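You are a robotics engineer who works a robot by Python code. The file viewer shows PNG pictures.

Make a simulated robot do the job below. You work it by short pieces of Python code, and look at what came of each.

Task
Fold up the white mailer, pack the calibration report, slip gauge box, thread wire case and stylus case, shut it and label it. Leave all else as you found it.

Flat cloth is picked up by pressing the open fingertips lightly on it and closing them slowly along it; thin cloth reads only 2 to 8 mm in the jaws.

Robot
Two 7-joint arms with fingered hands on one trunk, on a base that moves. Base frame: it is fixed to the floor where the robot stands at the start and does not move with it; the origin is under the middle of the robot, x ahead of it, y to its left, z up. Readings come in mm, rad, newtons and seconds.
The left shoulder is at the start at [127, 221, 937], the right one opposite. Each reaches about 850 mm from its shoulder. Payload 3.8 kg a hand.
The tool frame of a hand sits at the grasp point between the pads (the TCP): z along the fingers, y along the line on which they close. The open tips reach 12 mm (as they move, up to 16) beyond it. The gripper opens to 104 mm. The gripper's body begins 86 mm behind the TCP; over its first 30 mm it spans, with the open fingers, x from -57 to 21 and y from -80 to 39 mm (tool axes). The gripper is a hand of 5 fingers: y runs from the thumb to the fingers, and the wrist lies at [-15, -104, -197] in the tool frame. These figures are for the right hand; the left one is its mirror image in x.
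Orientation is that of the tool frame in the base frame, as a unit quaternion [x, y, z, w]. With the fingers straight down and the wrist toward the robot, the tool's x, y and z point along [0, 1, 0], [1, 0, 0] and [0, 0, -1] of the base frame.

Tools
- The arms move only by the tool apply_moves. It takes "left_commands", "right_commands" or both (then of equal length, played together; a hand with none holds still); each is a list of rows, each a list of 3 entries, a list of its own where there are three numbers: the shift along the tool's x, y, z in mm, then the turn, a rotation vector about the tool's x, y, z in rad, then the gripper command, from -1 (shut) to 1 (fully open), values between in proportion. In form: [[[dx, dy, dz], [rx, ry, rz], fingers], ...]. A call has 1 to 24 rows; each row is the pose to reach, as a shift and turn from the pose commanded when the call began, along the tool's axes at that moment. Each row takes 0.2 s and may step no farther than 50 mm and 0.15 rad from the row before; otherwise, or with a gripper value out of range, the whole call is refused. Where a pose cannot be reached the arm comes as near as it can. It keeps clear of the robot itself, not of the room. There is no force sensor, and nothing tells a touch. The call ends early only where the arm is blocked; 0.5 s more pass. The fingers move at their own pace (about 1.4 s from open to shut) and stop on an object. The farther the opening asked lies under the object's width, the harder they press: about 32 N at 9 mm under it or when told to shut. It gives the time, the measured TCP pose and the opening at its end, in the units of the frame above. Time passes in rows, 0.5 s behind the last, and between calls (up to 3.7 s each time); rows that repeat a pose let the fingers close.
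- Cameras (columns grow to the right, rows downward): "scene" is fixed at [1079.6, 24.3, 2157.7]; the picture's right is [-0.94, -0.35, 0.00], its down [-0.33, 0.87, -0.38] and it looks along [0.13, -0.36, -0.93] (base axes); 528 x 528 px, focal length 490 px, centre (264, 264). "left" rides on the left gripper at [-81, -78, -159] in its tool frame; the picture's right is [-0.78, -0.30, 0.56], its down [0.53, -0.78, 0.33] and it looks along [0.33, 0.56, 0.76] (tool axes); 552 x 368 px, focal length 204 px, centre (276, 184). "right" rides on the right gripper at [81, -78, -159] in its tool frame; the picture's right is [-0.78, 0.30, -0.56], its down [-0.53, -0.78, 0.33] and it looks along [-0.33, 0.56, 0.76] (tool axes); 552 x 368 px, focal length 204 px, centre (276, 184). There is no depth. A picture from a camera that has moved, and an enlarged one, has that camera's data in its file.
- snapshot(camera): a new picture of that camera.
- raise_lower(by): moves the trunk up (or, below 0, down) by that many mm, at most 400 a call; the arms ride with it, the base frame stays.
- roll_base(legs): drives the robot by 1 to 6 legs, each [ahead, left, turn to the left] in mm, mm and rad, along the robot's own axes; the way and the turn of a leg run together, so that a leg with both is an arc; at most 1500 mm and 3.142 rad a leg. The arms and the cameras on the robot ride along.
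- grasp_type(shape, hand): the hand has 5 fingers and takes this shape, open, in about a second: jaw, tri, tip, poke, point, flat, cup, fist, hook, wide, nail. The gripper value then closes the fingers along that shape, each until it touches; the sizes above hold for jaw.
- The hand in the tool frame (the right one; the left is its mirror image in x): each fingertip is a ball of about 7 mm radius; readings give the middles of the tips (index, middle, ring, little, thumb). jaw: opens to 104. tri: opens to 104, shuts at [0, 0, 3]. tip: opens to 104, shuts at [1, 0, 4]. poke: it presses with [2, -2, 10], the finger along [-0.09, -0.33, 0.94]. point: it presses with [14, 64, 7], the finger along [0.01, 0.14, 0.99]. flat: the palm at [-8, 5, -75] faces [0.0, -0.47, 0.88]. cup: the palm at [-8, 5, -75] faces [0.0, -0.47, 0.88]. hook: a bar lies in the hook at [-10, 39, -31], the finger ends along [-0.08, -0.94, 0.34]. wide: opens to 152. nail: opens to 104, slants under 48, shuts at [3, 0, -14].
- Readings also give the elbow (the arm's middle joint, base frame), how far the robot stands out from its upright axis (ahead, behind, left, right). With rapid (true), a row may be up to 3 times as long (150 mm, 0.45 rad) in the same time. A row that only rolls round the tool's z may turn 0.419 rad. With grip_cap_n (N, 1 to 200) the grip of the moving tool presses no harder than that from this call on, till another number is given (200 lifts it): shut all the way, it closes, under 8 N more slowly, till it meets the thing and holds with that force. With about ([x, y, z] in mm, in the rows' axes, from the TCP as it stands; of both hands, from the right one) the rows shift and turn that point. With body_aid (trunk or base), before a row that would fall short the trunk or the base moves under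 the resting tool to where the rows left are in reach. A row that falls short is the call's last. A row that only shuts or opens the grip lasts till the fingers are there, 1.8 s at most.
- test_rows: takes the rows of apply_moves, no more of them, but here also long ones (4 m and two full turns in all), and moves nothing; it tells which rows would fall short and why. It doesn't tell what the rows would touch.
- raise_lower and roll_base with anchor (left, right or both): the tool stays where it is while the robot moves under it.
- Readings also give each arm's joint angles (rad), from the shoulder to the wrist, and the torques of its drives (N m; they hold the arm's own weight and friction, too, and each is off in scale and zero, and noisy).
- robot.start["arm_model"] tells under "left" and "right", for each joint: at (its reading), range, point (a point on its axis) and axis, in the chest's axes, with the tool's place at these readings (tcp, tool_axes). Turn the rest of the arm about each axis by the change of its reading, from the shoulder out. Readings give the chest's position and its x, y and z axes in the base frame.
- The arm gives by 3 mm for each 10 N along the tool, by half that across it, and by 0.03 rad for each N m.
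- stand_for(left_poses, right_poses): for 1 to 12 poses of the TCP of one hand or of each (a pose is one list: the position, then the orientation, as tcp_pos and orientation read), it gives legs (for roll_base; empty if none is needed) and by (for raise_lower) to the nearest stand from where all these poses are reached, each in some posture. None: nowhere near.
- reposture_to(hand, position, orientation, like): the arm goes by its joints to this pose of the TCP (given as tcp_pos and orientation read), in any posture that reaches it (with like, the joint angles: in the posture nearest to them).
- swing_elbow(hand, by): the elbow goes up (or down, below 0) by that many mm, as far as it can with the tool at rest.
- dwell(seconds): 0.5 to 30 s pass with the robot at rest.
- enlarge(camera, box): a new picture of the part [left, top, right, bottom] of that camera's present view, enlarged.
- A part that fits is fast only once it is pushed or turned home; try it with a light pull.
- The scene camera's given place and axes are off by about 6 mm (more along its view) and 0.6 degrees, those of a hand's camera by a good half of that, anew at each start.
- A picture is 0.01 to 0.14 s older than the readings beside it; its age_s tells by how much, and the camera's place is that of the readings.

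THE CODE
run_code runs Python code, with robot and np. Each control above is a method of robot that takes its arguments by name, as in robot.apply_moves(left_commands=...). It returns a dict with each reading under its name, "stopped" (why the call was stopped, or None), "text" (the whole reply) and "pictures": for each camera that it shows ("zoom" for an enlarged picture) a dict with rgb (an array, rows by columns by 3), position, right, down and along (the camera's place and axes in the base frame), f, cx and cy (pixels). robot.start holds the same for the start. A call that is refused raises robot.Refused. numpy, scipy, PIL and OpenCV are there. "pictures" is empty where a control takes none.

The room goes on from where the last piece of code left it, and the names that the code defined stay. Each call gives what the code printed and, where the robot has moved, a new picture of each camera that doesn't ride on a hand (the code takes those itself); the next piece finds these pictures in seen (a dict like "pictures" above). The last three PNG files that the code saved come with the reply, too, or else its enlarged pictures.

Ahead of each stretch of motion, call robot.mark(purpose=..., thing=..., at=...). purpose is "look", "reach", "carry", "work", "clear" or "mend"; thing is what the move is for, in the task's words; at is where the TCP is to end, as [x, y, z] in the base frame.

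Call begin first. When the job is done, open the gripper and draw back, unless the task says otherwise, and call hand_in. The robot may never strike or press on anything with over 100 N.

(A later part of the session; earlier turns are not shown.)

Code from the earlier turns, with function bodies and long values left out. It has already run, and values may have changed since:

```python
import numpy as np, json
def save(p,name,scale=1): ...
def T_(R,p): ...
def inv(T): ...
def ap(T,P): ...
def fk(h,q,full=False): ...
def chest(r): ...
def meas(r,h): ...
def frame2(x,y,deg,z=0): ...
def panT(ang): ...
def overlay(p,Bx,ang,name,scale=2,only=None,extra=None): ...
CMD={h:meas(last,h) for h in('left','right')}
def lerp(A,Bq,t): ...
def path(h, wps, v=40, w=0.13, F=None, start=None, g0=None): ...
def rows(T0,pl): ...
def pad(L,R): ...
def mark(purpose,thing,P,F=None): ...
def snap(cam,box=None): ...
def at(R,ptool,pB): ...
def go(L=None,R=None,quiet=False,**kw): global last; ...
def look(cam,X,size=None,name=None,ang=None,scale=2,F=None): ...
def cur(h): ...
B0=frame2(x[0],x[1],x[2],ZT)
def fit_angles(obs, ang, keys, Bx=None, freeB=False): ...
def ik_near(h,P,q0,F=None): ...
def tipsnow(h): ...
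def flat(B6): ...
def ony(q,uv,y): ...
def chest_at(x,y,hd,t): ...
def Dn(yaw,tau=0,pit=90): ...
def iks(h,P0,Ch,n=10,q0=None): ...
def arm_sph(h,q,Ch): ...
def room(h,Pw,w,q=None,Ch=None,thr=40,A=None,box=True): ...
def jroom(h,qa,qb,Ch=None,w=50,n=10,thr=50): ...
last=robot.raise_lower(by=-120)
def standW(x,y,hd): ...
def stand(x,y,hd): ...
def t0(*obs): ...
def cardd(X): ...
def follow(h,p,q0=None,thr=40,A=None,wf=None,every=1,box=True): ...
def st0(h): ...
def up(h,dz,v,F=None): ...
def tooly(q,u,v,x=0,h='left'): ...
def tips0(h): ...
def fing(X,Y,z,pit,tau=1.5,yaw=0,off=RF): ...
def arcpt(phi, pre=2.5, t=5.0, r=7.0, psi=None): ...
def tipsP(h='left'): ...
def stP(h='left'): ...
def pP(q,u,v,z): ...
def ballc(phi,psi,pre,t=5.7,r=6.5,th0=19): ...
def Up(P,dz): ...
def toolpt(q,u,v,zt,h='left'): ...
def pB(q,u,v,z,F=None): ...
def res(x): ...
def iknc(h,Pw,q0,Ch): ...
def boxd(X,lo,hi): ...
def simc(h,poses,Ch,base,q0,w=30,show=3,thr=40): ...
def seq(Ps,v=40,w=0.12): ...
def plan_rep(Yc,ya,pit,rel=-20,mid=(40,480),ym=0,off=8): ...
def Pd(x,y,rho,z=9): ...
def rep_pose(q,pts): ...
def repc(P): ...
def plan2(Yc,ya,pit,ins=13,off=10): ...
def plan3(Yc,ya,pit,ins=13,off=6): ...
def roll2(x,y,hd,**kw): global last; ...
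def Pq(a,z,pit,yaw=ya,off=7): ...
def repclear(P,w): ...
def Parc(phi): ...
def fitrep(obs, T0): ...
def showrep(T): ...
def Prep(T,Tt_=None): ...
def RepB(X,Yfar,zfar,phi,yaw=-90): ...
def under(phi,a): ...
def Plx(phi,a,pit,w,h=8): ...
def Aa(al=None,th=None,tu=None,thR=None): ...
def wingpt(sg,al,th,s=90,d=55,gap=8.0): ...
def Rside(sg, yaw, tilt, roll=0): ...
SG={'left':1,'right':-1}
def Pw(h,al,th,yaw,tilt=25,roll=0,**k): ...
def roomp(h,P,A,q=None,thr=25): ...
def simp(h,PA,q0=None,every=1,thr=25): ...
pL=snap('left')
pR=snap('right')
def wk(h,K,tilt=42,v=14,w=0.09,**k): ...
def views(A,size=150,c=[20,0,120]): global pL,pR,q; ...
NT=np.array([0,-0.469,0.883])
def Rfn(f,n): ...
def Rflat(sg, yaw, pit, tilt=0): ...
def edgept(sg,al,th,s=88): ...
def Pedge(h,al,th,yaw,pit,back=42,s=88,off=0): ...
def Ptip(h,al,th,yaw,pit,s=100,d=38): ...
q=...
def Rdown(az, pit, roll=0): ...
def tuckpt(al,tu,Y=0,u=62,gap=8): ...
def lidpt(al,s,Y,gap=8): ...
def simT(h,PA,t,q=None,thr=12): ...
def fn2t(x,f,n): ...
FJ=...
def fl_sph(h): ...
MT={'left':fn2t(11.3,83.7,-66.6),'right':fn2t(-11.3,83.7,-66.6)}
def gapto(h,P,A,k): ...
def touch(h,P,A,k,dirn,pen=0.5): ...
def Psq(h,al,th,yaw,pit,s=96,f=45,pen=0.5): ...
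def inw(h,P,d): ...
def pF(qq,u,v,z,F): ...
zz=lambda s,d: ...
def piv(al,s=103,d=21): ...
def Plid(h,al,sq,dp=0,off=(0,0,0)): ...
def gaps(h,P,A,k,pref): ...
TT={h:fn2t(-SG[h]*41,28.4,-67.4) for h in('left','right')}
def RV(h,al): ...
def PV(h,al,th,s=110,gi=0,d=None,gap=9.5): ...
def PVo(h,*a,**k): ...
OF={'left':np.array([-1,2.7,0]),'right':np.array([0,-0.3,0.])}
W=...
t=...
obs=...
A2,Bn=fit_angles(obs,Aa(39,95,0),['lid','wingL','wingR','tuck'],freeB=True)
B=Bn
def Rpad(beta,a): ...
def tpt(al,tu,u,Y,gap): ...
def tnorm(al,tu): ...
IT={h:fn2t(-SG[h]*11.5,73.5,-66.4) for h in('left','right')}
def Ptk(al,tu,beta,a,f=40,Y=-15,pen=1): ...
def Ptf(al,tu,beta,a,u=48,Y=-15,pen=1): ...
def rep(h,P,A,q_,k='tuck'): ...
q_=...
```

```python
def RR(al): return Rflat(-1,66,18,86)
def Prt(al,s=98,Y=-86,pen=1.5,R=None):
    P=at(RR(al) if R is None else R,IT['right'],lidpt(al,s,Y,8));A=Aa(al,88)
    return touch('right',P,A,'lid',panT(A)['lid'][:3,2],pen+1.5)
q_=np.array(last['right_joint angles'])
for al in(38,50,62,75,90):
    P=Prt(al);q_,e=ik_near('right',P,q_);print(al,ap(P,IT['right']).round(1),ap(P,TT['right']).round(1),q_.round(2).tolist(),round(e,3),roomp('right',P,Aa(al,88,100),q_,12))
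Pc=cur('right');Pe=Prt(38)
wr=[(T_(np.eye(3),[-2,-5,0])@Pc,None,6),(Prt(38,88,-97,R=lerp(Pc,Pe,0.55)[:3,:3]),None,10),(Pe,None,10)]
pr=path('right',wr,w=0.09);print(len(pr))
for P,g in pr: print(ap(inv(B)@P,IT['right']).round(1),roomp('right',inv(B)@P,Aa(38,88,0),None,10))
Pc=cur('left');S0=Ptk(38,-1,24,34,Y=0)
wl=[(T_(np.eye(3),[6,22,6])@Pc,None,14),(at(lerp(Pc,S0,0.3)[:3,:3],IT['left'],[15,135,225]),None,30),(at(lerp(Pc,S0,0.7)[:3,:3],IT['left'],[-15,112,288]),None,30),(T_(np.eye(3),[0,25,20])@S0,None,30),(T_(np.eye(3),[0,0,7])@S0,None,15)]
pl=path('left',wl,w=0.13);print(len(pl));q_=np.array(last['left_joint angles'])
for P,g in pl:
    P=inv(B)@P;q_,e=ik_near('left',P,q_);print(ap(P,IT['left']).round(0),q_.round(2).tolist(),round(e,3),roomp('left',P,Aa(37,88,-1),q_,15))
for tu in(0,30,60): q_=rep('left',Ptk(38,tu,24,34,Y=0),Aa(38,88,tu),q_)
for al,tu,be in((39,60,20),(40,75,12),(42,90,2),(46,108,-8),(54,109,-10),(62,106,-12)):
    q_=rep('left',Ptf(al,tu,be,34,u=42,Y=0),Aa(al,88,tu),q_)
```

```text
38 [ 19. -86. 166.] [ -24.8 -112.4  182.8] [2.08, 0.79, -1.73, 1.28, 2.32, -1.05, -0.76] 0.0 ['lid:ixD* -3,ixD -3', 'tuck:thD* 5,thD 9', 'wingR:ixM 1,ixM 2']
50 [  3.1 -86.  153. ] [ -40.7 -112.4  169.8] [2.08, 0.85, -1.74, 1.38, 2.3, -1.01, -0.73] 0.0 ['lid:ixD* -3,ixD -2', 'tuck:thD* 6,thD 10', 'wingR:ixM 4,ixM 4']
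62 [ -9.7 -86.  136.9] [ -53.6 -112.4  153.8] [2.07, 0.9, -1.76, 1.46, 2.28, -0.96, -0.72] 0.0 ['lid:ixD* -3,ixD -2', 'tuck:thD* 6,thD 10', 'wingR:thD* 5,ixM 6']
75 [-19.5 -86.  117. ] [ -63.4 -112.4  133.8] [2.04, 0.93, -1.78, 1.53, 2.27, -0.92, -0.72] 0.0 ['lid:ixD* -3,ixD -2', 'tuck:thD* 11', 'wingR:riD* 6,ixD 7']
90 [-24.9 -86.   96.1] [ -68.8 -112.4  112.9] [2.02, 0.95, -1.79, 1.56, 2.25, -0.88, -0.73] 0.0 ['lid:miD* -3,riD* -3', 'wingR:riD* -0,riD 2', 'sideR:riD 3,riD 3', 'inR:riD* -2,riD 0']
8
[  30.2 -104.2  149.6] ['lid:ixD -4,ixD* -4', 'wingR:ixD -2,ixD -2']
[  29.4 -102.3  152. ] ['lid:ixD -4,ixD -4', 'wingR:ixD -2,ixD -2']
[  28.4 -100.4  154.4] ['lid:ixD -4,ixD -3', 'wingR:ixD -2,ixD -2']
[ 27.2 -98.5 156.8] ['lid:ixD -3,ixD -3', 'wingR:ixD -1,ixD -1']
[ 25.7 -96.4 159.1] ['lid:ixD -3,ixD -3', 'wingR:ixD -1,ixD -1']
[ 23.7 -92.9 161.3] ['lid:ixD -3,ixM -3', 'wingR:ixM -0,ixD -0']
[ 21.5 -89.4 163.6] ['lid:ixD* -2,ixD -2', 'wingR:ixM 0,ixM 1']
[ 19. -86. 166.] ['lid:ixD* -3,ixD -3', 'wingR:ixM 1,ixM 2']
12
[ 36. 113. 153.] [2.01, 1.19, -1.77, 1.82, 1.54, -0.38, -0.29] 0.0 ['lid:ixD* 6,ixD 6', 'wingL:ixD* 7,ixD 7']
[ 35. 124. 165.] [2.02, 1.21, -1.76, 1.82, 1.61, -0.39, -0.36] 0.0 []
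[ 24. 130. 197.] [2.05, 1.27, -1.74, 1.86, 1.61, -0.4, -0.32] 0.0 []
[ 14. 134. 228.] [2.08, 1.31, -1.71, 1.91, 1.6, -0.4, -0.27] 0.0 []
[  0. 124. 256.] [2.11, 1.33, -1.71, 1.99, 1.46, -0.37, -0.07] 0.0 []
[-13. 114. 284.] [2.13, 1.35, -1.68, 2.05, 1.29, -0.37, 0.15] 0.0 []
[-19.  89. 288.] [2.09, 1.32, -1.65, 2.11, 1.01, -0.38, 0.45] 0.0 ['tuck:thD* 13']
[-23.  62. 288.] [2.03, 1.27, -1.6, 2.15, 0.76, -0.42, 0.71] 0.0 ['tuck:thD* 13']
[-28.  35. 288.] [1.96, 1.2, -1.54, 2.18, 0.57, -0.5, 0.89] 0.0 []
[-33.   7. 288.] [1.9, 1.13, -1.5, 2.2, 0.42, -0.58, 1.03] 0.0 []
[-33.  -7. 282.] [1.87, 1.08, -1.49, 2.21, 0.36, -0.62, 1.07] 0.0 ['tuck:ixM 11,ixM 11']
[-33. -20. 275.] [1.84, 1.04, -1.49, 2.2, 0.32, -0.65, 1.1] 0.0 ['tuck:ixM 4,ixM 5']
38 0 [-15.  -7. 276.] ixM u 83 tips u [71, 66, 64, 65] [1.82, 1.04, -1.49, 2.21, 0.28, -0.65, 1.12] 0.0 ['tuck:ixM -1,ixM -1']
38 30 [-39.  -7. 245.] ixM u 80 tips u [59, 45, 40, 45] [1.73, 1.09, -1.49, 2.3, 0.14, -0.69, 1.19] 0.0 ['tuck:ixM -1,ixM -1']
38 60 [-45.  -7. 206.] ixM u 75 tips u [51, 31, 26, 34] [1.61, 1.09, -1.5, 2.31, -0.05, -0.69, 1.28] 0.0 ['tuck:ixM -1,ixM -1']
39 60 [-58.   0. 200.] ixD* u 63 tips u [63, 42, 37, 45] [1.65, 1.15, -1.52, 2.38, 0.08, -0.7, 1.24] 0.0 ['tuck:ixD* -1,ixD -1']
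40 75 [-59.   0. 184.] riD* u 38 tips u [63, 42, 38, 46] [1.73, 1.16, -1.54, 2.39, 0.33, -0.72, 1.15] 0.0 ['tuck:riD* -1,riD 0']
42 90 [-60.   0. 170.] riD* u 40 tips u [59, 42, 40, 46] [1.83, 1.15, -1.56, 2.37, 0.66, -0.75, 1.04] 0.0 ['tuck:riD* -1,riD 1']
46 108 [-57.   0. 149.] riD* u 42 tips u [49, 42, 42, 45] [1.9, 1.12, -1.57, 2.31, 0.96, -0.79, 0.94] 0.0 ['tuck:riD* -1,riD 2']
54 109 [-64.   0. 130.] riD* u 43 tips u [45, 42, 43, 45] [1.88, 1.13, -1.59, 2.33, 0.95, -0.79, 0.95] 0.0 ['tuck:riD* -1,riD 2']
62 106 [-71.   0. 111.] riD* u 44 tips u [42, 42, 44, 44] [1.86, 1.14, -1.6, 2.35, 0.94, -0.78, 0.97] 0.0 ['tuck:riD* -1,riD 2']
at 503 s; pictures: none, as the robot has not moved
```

```python
def RR(al): return Rflat(-1,68,18,86)
def Prt(al,s=96,Y=-88,pen=1.5,R=None):
    P=at(RR(al) if R is None else R,IT['right'],lidpt(al,s,Y,8));A=Aa(al,88)
    return touch('right',P,A,'lid',panT(A)['lid'][:3,2],pen+1.5)
Pc=cur('right');Pe=Prt(38)
wr=[(T_(np.eye(3),[-2,-5,0])@Pc,None,5),(Prt(38,88,-98,R=lerp(Pc,Pe,0.55)[:3,:3]),None,10),(Pe,None,10)]
pr=path('right',wr,w=0.08);print(len(pr),ap(Pe,TT['right']))
t=robot.test_rows(left_commands=rows(CMD['left'],pl),right_commands=rows(CMD['right'],pad(pl,pr)[1]))['text'].split('\n')[0];print(t)
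if 'every row' in t:
    mark('reach','tuck flap of the white mailer',inv(B)@pl[-1][0])
    go(pl,pr)
    views(Aa(38,88,0),size=170,c=[-10,0,140])
```

```text
10 [ -22.66 -115.89  181.2 ]
every row is in reach
left tcpB [-55.17  29.95 192.  ] lag [ 0.73 -0.29 -0.34] rot [-1.46 -1.05 -1.64] w 95.6 q [1.83, 1.04, -1.47, 2.2, 0.32, -0.65, 1.09] elb [-396.81  435.54  218.9 ]
   tipsB [[-33.0, -20.5, 274.7], [-12.9, -8.2, 284.3], [-8.3, 14.8, 286.7], [-16.3, 47.6, 283.3], [-82.3, -18.8, 254.6]] 
   tipsT [[-11.7, 95.6, -24.4], [11.0, 106.1, -19.5], [-40.1, 56.7, -47.0]] tau [11.28, 0.1, 8.55, -1.96, -0.62, 0.09, 0.06]
right tcpB [  -7.37 -174.58  123.1 ] lag [-0.03 -0.03 -0.23] rot [3.2  2.59 1.04] w 95.9 q [2.07, 0.77, -1.72, 1.22, 2.36, -1.09, -0.82] elb [-344.98 -427.32  266.5 ]
   tipsB [[19.2, -88.3, 163.1], [45.0, -87.1, 159.9], [61.9, -104.6, 161.1], [72.7, -135.0, 167.2], [-22.8, -115.8, 182.5]] 
   tipsT [[12.3, 95.2, -23.0], [-11.1, 106.0, -19.5], [41.4, 57.1, -47.4]] tau [14.36, -1.47, 8.33, -0.49, 0.79, 0.37, -0.08]
at 507 s; pictures: scene, a.png, b.png, c.png
```

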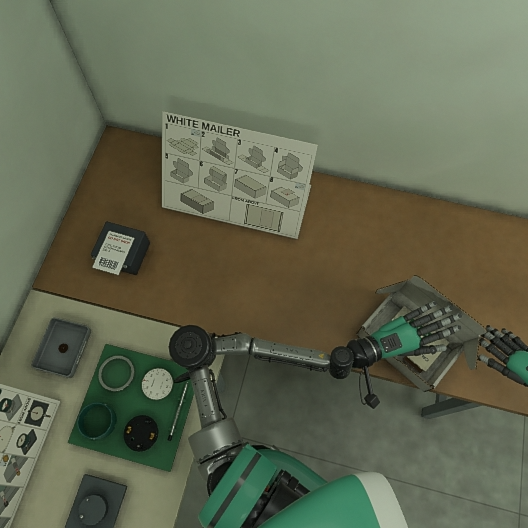

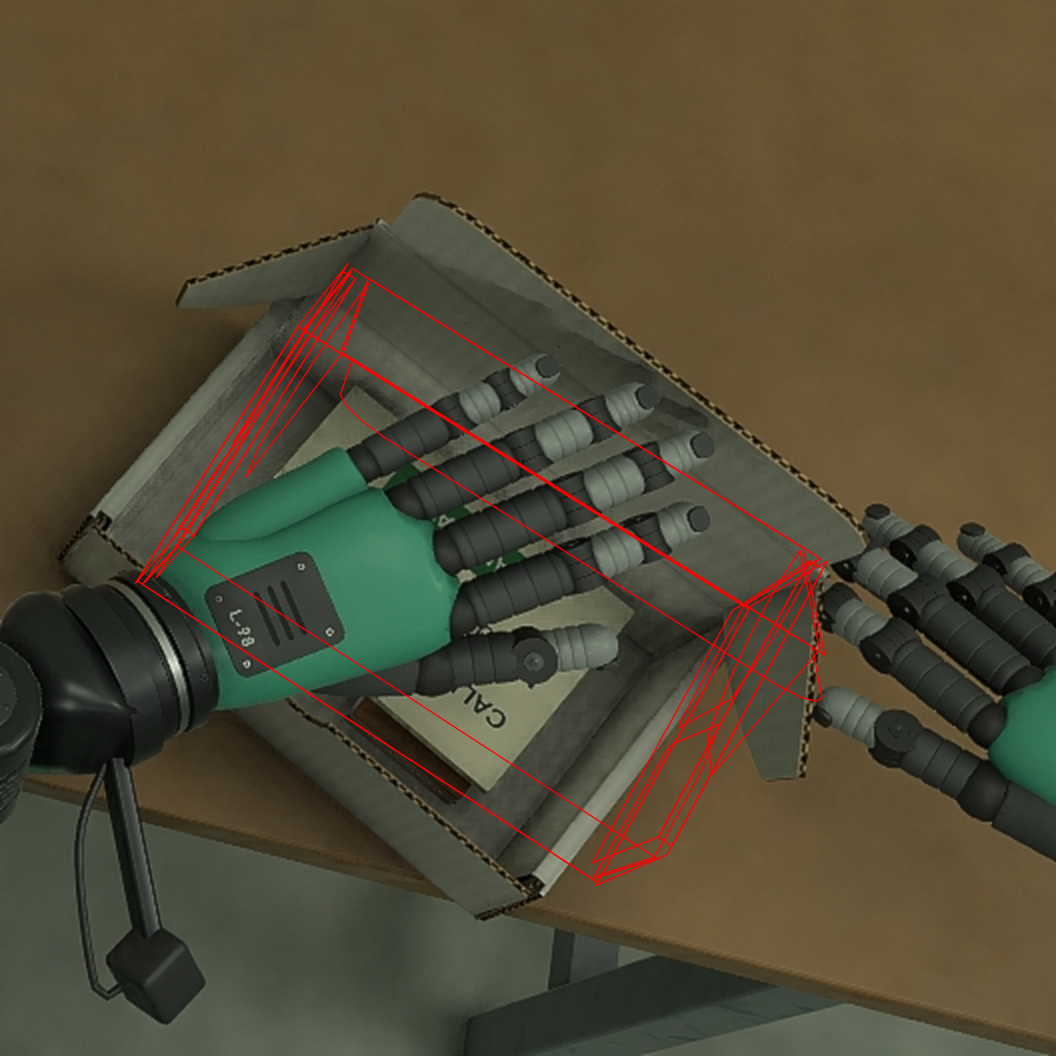

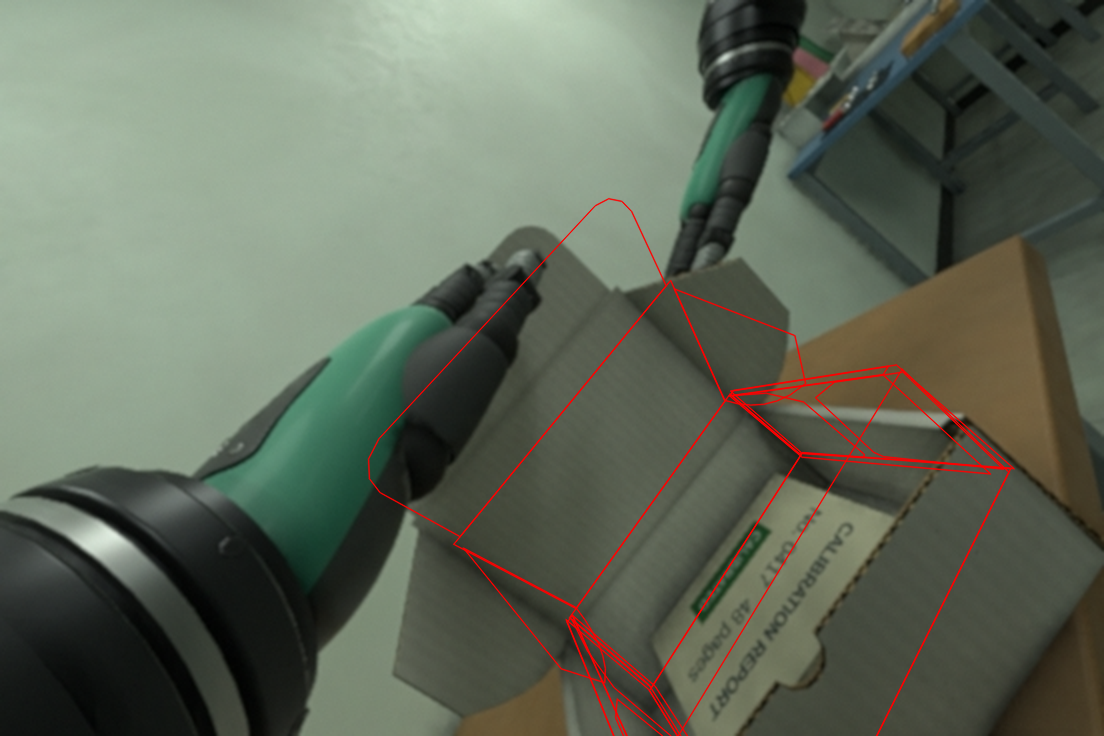

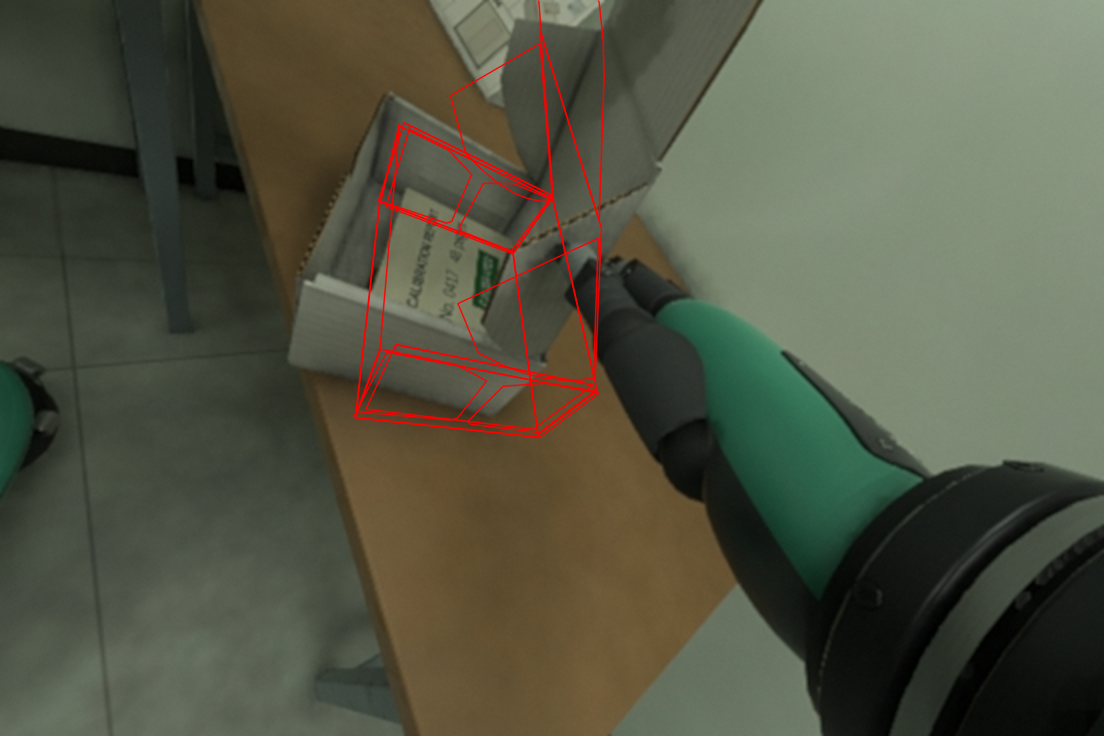

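```python
obs=[(q,'base',(-73,114,-1.5),57,556),(q,'base',(-73,-114,-1.5),480,919),(q,'front',(-153,-110.5),534,897),(q,'lid',(293,102.5,-1),382,220),(q,'wingL',(261,174,-1),187,284),(q,'wingL',(215,174,-1),177,304),
(q,'wingR',(261,-174,-1),802,777),(q,'wingR',(215,-174,-1),767,779),(pR,'lid',(293,-102.5),661,166),(pL,'lid',(293,102.5),414,522),(pL,'lid',(293,-102.5),619,288),(pL,'wingL',(261,174),394,674),(pL,'wingR',(261,-174),742,258),
(pR,'base',(-73,-114,-1.5),289,362),(pR,'wingL',(261,174),516,19),(pL,'front',(-153,-110.5),963,416)]
A2,Bn=fit_angles(obs,Aa(14,58,0),['lid','wingL','wingR'],freeB=True)
overlay(q,Bn,A2,'a.png',2);overlay(pR,Bn,A2,'c.png',2)
M=inv(B0)@Bn;print(M[:2,3],np.degrees(np.arctan2(M[1,0],M[0,0])),ap(M,[[-73,-114,0],[-73,114,0],[73,-114,0]]))
for h in('left','right'): print(h,roomp(h,inv(Bn)@meas(last,h),A2,None,30))
p=snap('scene');save(p,'b.png',2)
```

```text
{'lid': np.float64(12.3), 'wingL': np.float64(56.4), 'wingR': np.float64(53.9)} [-26.24  23.43  -7.77] res [1.58 0.29 2.17 1.64 0.43 0.26 0.52 0.57 2.32 2.05 4.06 0.95 1.45 2.15 0.64 1.87]
[-63.92  41.65] -28.41035520492958 [[-182.37  -23.89    0.  ]
 [ -73.89  176.65    0.  ]
 [ -53.96  -93.35    0.  ]]
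left ['tuck:riD* 6,miD* 7']
right ['lid:ixD* -5,ixD -3', 'wingR:ixD* -4,ixD -3']
at 507 s; pictures: a.png, c.png, b.png
```

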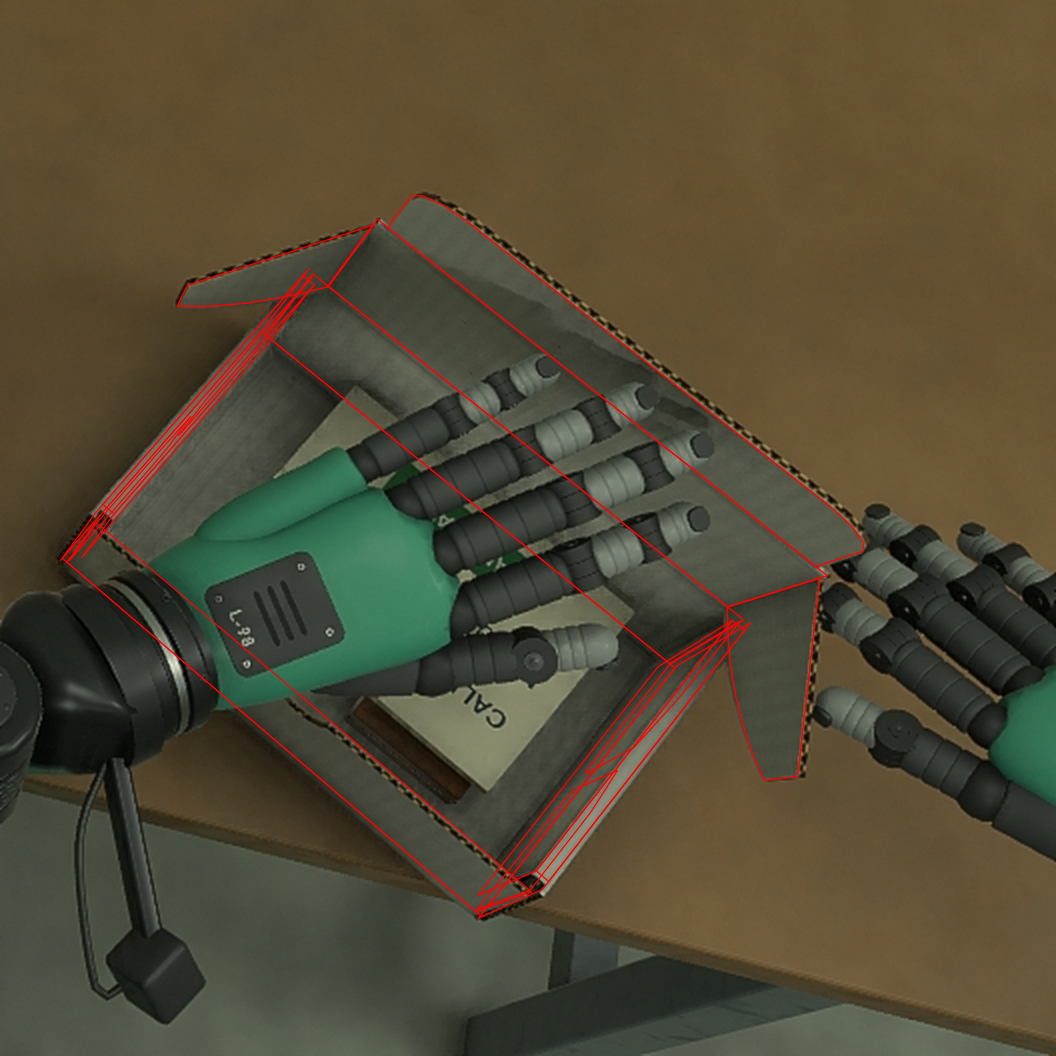

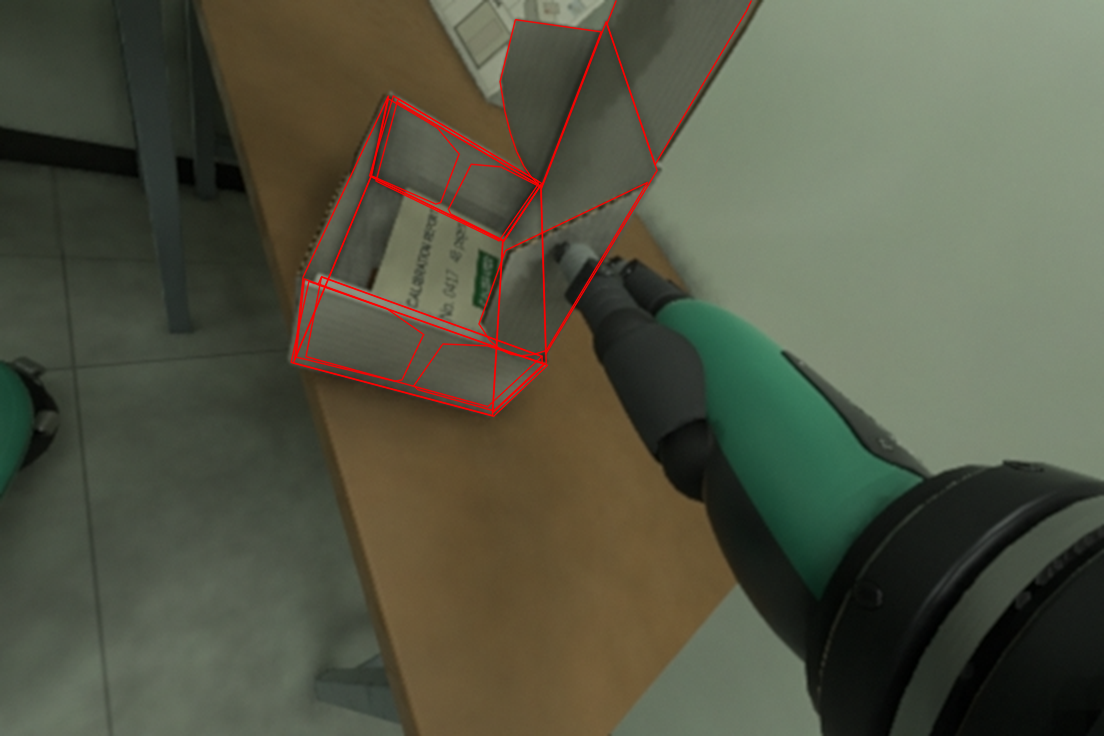

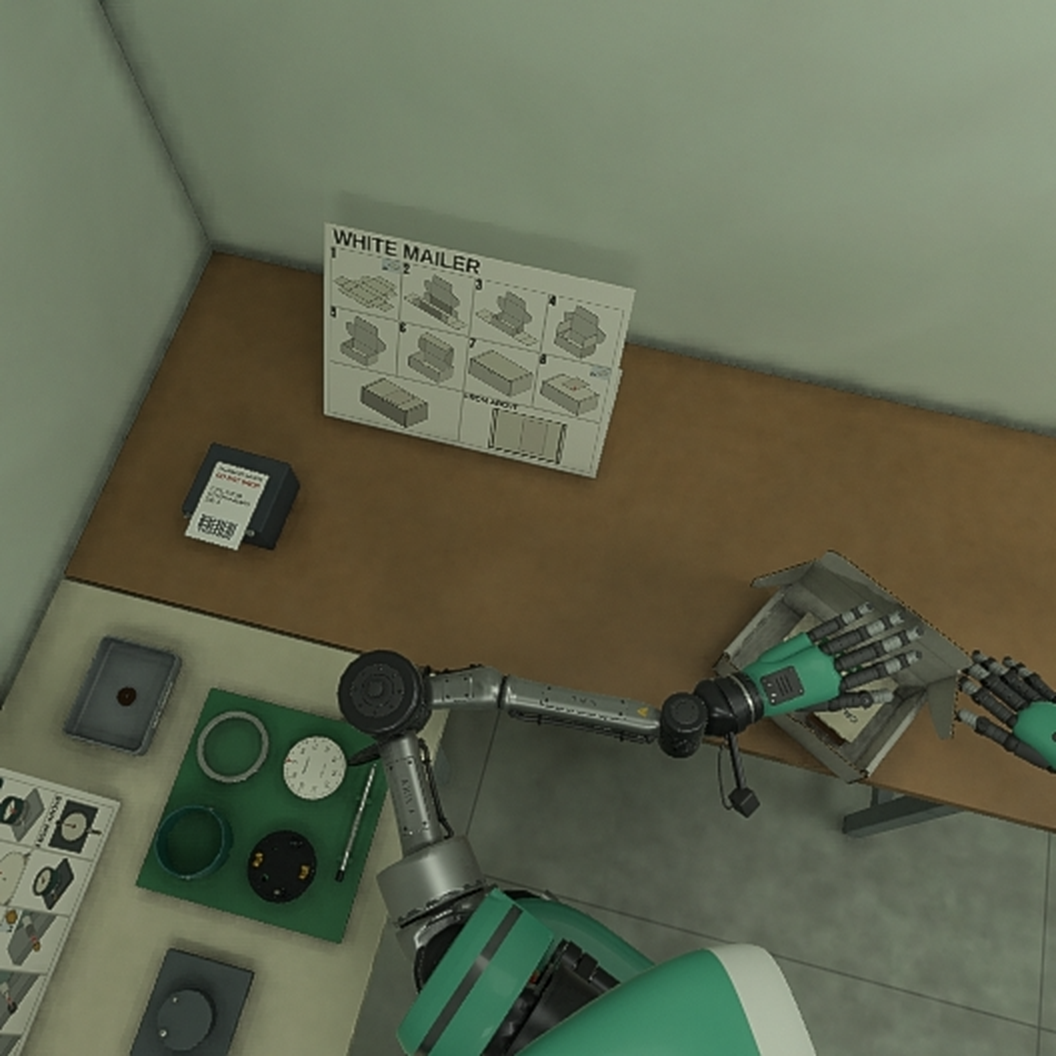

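```python
B=Bn;Bb=inv(B0)@B;ANG=Aa(12.3,56.4,-1,53.9)
Bf=B0@frame2(2,18,-21)
def tpt(al,tu,u,Y,gap): return ap(panT(Aa(al,55,tu))['tuck'],[293+u,Y,-gap])
def Ptk(al,tu,beta,a,f=40,Y=-15,pen=1,th=55):
    R=Rpad(beta,a);P=at(R,fn2t(-9.5,f,-67),tpt(al,tu,76,Y,0));return touch('left',P,Aa(al,th,tu),'tuck',R@NT,pen)
TK=[(12.3,-1,4),(16,3,4),(19,12,6),(20,28,12),(20,45,19),(20,62,26),(20,80,32),(20,100,36)]
q_=np.array(last['left_joint angles']);PT=[]
for al,tu,be in TK:
    P=Ptk(al,tu,be,30,f=44,Y=-18);PT.append(P);q_=rep('left',P,Aa(al,55,tu),q_)
print(ap(cur('left'),MT['left']),ap(cur('left'),IT['left']))
q_=rep('left',inv(B)@Bf@PT[-1],Aa(20,55,100),q_)
```

```text
12 -1 [ 75. -20. 300.] ixM u 84 tips u [75, 73, 71, 71] [2.15, 0.91, -1.6, 1.85, 1.32, -0.63, 0.52] 0.0 ['tuck:ixM -1,ixM -1']
16 3 [ 56. -20. 296.] ixM u 83 tips u [72, 67, 64, 66] [2.16, 0.96, -1.6, 1.94, 1.28, -0.64, 0.57] 0.0 ['tuck:ixM -1,ixM -1']
19 12 [ 35. -20. 289.] ixM u 82 tips u [68, 59, 57, 60] [2.14, 1.03, -1.61, 2.05, 1.16, -0.62, 0.66] 0.0 ['tuck:ixM -1,ixM -1']
20 28 [ 14. -20. 279.] ixM u 80 tips u [64, 52, 49, 54] [2.06, 1.1, -1.61, 2.17, 0.85, -0.57, 0.84] 0.0 ['tuck:ixM -1,ixM -1']
20 45 [ -1. -20. 265.] ixM u 82 tips u [60, 46, 43, 50] [1.9, 1.15, -1.56, 2.25, 0.46, -0.53, 1.05] 0.0 ['tuck:ixM -1,ixM -1']
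20 62 [-10. -20. 249.] ixM u 81 tips u [57, 41, 38, 45] [1.67, 1.16, -1.47, 2.27, 0.04, -0.5, 1.26] 0.0 ['tuck:ixM -1,ixM -1']
20 80 [-13. -20. 229.] ixM u 79 tips u [54, 36, 33, 42] [1.45, 1.14, -1.38, 2.24, -0.36, -0.49, 1.44] 0.0 ['tuck:ixM -1,ixM -1']
20 100 [ -8. -20. 209.] ixD* u 52 tips u [52, 32, 29, 39] [1.29, 1.09, -1.31, 2.17, -0.65, -0.47, 1.59] 0.0 ['tuck:ixD* -1,liD* -1']
[ 16.43 -28.66 283.95] [ -0.9  -44.34 275.14]
20 100 [ 64. -10. 209.] palm u 62 tips u [-12, -30, -30, -17] [1.37, 0.9, -1.34, 1.95, -0.55, -0.56, 1.49] 0.0 ['tab2:elbow 12', 'front:wrist 10', 'lid:ixM -9,miM -8', 'tuck:palm -7,palm -4']
at 507 s; pictures: none, as the robot has not moved
```

```python
def Ptf(al,tu,beta,a,u=48,Y=-15,pen=1,th=55):
    P=at(Rpad(beta,a),MT['left'],tpt(al,tu,u,Y,8));return touch('left',P,Aa(al,th,tu),'tuck',tnorm(al,tu),pen)
TK=[(12.3,-1,4),(16,3,4),(19,12,6),(20,28,10),(20,45,14),(20,62,17)]
q_=np.array(last['left_joint angles']);PT=[]
for al,tu,be in TK:
    P=Ptk(al,tu,be,28,f=50,Y=-32);PT.append(P);q_=rep('left',P,Aa(al,55,tu),q_)
for al,tu,be in((20,80,18),(20,100,16)):
    P=Ptf(al,tu,be,28,u=46,Y=-31);PT.append(P);q_=rep('left',P,Aa(al,55,tu),q_)
print('elbow',ap(inv(B0)@chest(last),fk('left',q_,True)[1][3]))
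Pc=cur('left')
wl=[(at(lerp(Pc,PT[0],0.4)[:3,:3],MT['left'],[12,-30,312]),None,20),(T_(np.eye(3),[-3,0,12])@PT[0],None,25),(PT[0],None,10)]
pl=path('left',wl,w=0.12);q_=np.array(last['left_joint angles'])
for P,g in pl:
    P=inv(B)@P;q_,e=ik_near('left',P,q_);print(ap(P,MT['left']).round(0),q_.round(2).tolist(),round(e,3),roomp('left',P,ANG,q_,15))
Pc=cur('right');Ra=inv(B)@Bf@T_(np.eye(3),[-4,-45,3])@PV('right',12,55,s=112,d=30,gap=11)
pr=path('right',[(T_(np.eye(3),[10,-22,0])@Pc,None,14),(Ra,None,25)],w=0.1);q_=np.array(last['right_joint angles'])
for P,g in pr:
    P=inv(B)@P;q_,e=ik_near('right',P,q_);print(ap(P,TT['right']).round(0),q_.round(2).tolist(),round(e,3),roomp('right',P,ANG,q_,15))
for t in(0,.33,.66,1): print(roomp('right',inv(lerp(B,Bf,t))@B@Ra,Aa(20,54,60),None,40))
```

```text
12 -1 [ 70. -29. 301.] ixM u 84 tips u [76, 74, 72, 73] [2.13, 0.89, -1.57, 1.9, 1.2, -0.68, 0.65] 0.0 ['tuck:ixM -1,liM -1']
16 3 [ 51. -29. 297.] ixM u 83 tips u [74, 69, 67, 69] [2.13, 0.94, -1.57, 1.98, 1.17, -0.7, 0.7] 0.0 ['tuck:ixM -1,liM -1']
19 12 [ 29. -29. 290.] ixM u 82 tips u [71, 63, 60, 65] [2.12, 1.0, -1.57, 2.09, 1.05, -0.69, 0.79] 0.0 ['tuck:ixM -1,liM -1']
20 28 [  9. -29. 278.] ixM u 81 tips u [67, 55, 52, 59] [2.06, 1.07, -1.57, 2.2, 0.84, -0.67, 0.92] 0.0 ['tuck:ixM -1,liM -1']
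20 45 [ -5. -29. 261.] ixM u 79 tips u [63, 48, 46, 54] [1.96, 1.11, -1.57, 2.28, 0.59, -0.64, 1.04] 0.0 ['tuck:ixM -1,liM -1']
20 62 [-13. -29. 242.] ixM u 77 tips u [60, 42, 40, 49] [1.85, 1.13, -1.56, 2.32, 0.37, -0.63, 1.15] 0.0 ['tuck:ixM -1,liM -1']
20 80 [-21. -31. 219.] ixD* u 65 tips u [65, 46, 44, 55] [1.76, 1.15, -1.56, 2.35, 0.21, -0.63, 1.23] 0.0 ['tuck:ixD* -1,liD* -1']
20 100 [-20. -31. 202.] riD* u 45 tips u [65, 46, 45, 56] [1.75, 1.14, -1.58, 2.34, 0.21, -0.63, 1.23] 0.0 ['tuck:riD* -1,riD 0']
elbow [-281.45  580.04  204.62]
[ 14. -29. 298.] [1.93, 1.05, -1.49, 2.2, 0.53, -0.67, 1.01] 0.0 ['tuck:riD* 8,miD* 10']
[ 13. -30. 312.] [2.02, 1.04, -1.49, 2.18, 0.76, -0.7, 0.91] 0.0 ['tuck:riD* 15']
[ 44. -30. 313.] [2.1, 0.96, -1.52, 2.02, 1.03, -0.7, 0.75] 0.0 ['tuck:liD 7,liD* 7']
[ 67. -29. 311.] [2.13, 0.89, -1.53, 1.89, 1.22, -0.71, 0.63] 0.0 ['tuck:ixM 8,ixD 8']
[ 70. -29. 301.] [2.11, 0.89, -1.54, 1.9, 1.2, -0.69, 0.64] 0.0 ['tuck:ixM -1,liM -1']
[  28. -150.  181.] [2.06, 0.77, -1.72, 1.19, 2.36, -1.11, -0.85] 0.0 ['lid:ixD* 8,ixD 10', 'wingR:ixD* 8,ixD 10']
[  38. -159.  182.] [2.06, 0.78, -1.72, 1.17, 2.36, -1.11, -0.86] 0.0 []
[  58. -158.  184.] [2.08, 0.78, -1.74, 1.18, 2.31, -1.02, -0.8] 0.0 []
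[  78. -158.  187.] [2.1, 0.77, -1.77, 1.19, 2.25, -0.94, -0.74] 0.0 []
[  99. -157.  190.] [2.12, 0.76, -1.8, 1.19, 2.19, -0.85, -0.66] 0.0 []
[ 120. -157.  193.] [2.15, 0.75, -1.85, 1.2, 2.11, -0.77, -0.56] 0.0 []
[]
[]
[]
[]
at 507 s; pictures: none, as the robot has not moved
```

```python
Pc=cur('left')
wl=[(at(lerp(Pc,PT[0],0.4)[:3,:3],MT['left'],[11,-30,316]),None,20),(T_(np.eye(3),[-6,0,15])@PT[0],None,28),(PT[0],None,12)]+[(T_(np.eye(3),[0,0,-dz])@P,None,15) for P,dz in zip(PT[1:],(1,2,2,2,2,2,2))]
pl=path('left',wl,w=0.12);print(len(pl))
t=robot.test_rows(left_commands=rows(CMD['left'],pl),right_commands=rows(CMD['right'],pad(pl,pr)[1]))['text'].split('\n')[0];print(t)
if 'every row' in t:
    mark('work','tuck flap of the white mailer',inv(B)@pl[-1][0])
    go(pl,pr)
    views(Aa(20,55,100),size=170,c=[10,0,120])
```

```text
16
every row is in reach
left tcpB [-77.9   -1.93 117.7 ] lag [-0.63 -0.23  3.96] rot [-4.47 -6.72  0.36] w 95.6 q [1.71, 1.14, -1.54, 2.34, 0.21, -0.63, 1.22] elb [-451.5   369.52  199.9 ]
   tipsB [[-38.9, -44.9, 191.9], [-20.3, -30.9, 204.9], [-17.7, -8.1, 205.6], [-29.7, 23.6, 199.2], [-91.4, -50.2, 184.9]] 
   tipsT [[-10.9, 91.5, -19.3], [11.5, 106.0, -19.9], [-40.1, 56.7, -47.0]] tau [9.33, -0.78, 6.27, -1.25, -0.06, -0.06, 0.06]
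right tcpB [ 133.29 -220.33  141.4 ] lag [0.11 0.87 0.67] rot [ 0.88 -4.1   6.51] w 0.0 q [2.15, 0.74, -1.85, 1.18, 2.13, -0.77, -0.58] elb [-254.47 -483.27  282.2 ]
   tipsB [[170.1, -139.1, 185.0], [195.0, -143.9, 187.1], [206.9, -164.5, 192.3], [209.2, -196.0, 201.1], [119.3, -155.8, 194.9]] 
   tipsT [[11.9, 95.8, -23.2], [-11.1, 106.0, -19.5], [41.4, 57.1, -47.4]] tau [15.37, -1.69, 8.55, -1.67, 0.36, 0.97, 0.05]
at 511 s; pictures: scene, a.png, b.png, c.png
```

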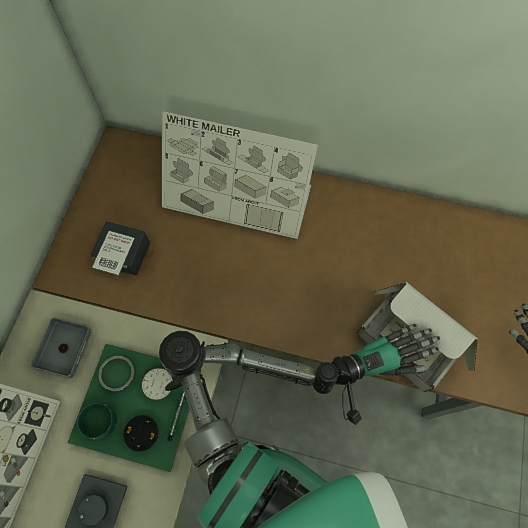

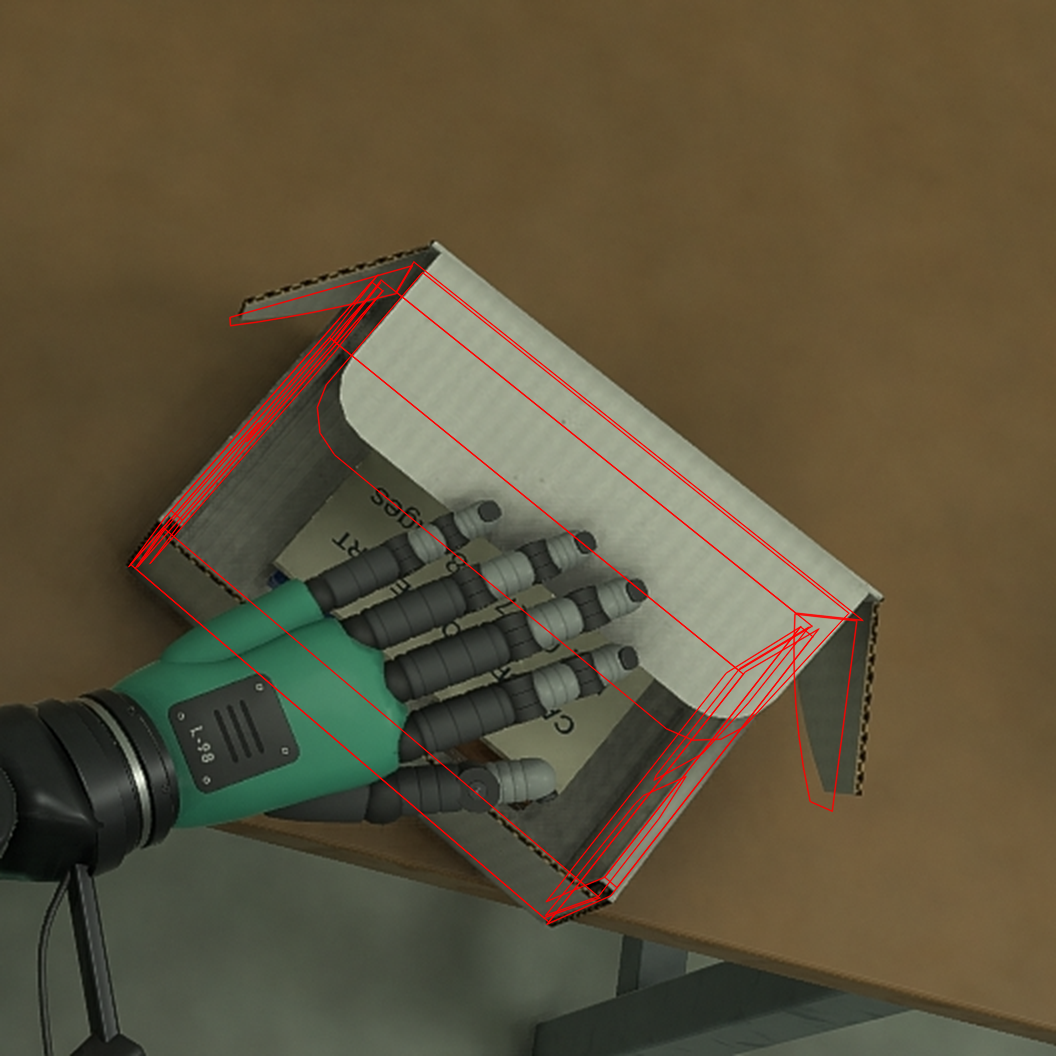

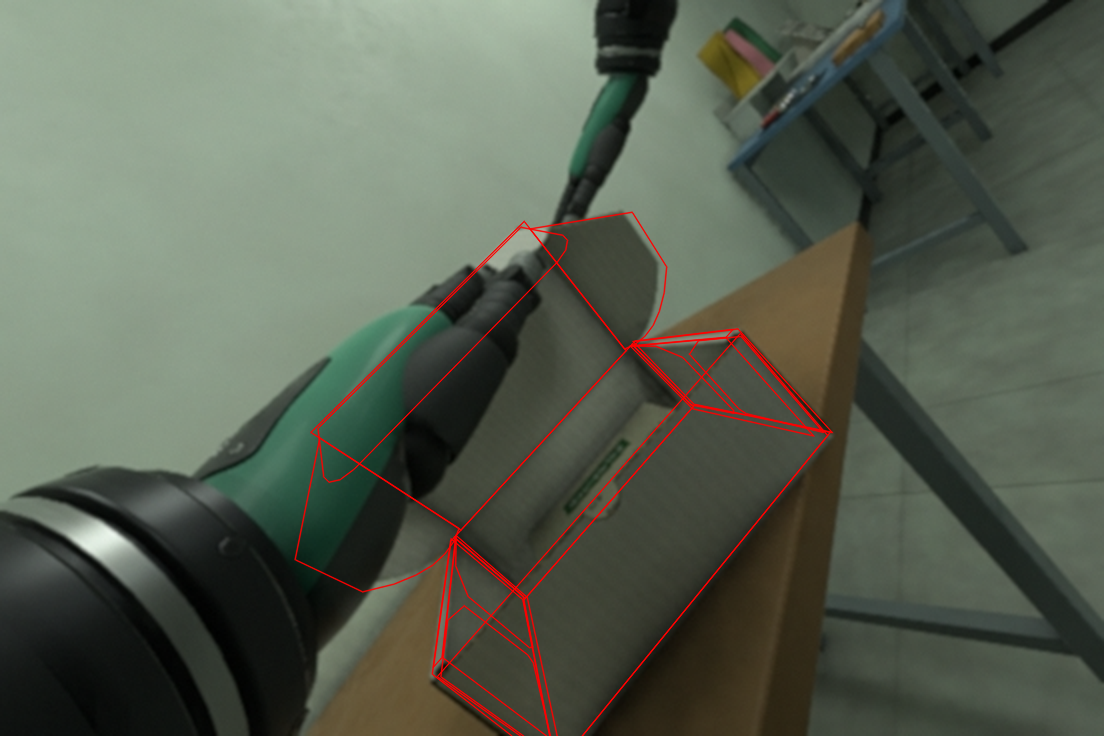

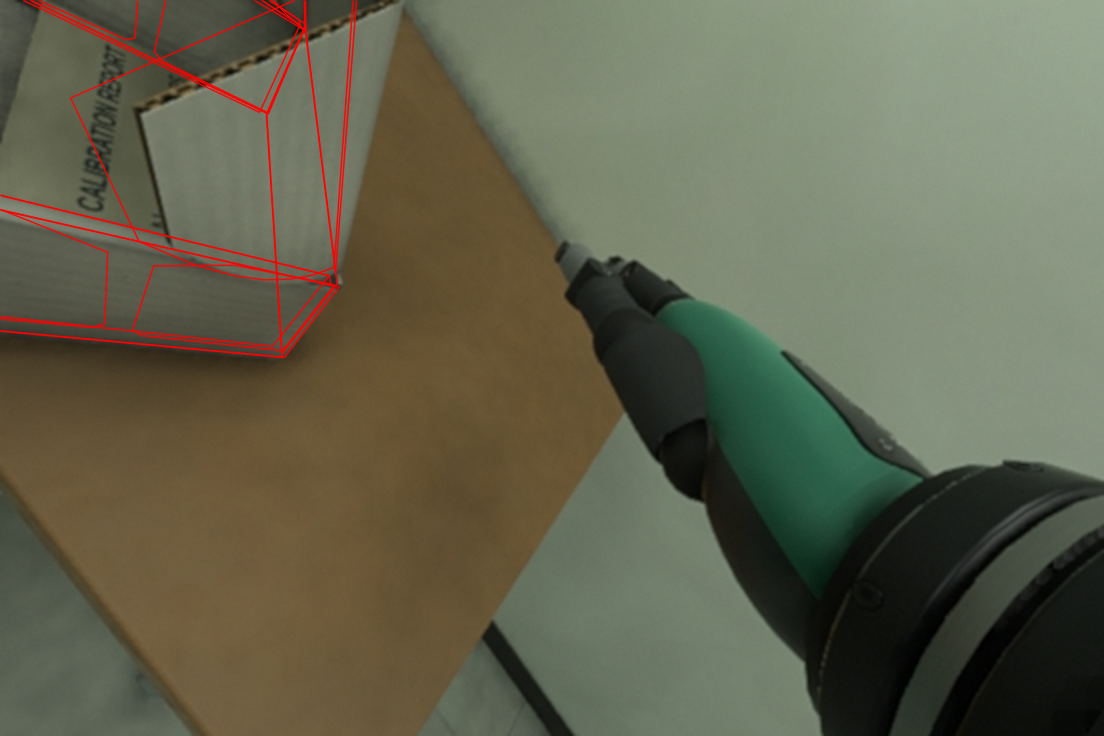

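```python
obs=[(q,'base',(-73,114,-1.5),127,565),(q,'base',(-73,-114,-1.5),549,927),(q,'lid',(293,102.5,-1.5),435,242),(q,'lid',(293,-102.5,-1.5),882,598),(q,'wingL',(261,174,-1),244,303),
(q,'wingR',(261,-174,-1),859,794),(pR,'wingR',(261,-174),137,110),(pL,'wingR',(261,-174),623,211),(q,'tuck',(369,78,-1.5),352,429),(q,'tuck',(369,-78,-1.5),691,710),(pL,'base',(-73,-114,-1.5),833,434)]
A2,Bn=fit_angles(obs,Aa(16,55,100),['lid','wingL','wingR','tuck'],freeB=True)
print((ap(inv(panT(A2)['tuck'])@inv(Bn)@meas(last,'left'),last['left_fingertips'])-[293,0,0]).round(1).tolist())
print(ap(inv(B)@Bf,[-20,-20,0]))
```

```text
{'lid': np.float64(16.3), 'wingL': np.float64(56.6), 'wingR': np.float64(52.5), 'tuck': np.float64(84.6)} [1.02 0.43 0.06] res [0.74 1.53 1.64 0.92 0.44 0.62 1.34 2.13 1.18 0.89 0.55]
[[77.9, -45.3, 12.0], [57.2, -31.3, 2.4], [54.5, -8.6, 2.2], [67.5, 23.2, 6.4], [130.8, -50.5, 9.5]]
[ 51.98 -11.85   0.  ]
at 511 s; pictures: none, as the robot has not moved
```

```python
Pc=cur('left');P1=T_(np.eye(3),[35,3,0])@Pc
mark('mend','white mailer back from the bench edge',P1)
go(path('left',[(P1,None,10)]))
Bm=lerp(B,Bf,0.45)
q=look('scene',[40,0,120],size=170,name=None);overlay(q,Bm,Aa(16,55,95),'a.png',2)
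pL=snap('left');overlay(pL,Bm,Aa(16,55,95),'b.png',2)
```

```text
left tcpB [-41.85   1.23 115.5 ] lag [ 0.42 -0.08  1.76] rot [-0.39 -9.89 -5.41] w 0.1 q [1.71, 1.08, -1.53, 2.21, 0.25, -0.57, 1.17] elb [-428.71  363.86  199.5 ]
   tipsB [[-4.2, -43.9, 196.2], [14.5, -29.5, 203.6], [17.0, -6.0, 203.8], [6.2, 25.3, 201.3], [-55.9, -47.2, 182.5]] 
   tipsT [[-11.9, 96.1, -24.3], [10.3, 106.5, -20.8], [-40.1, 56.7, -47.0]] tau [10.26, 1.09, 6.97, -2.44, -0.07, -0.48, 0.09]
at 512 s; pictures: scene, a.png, b.png
```

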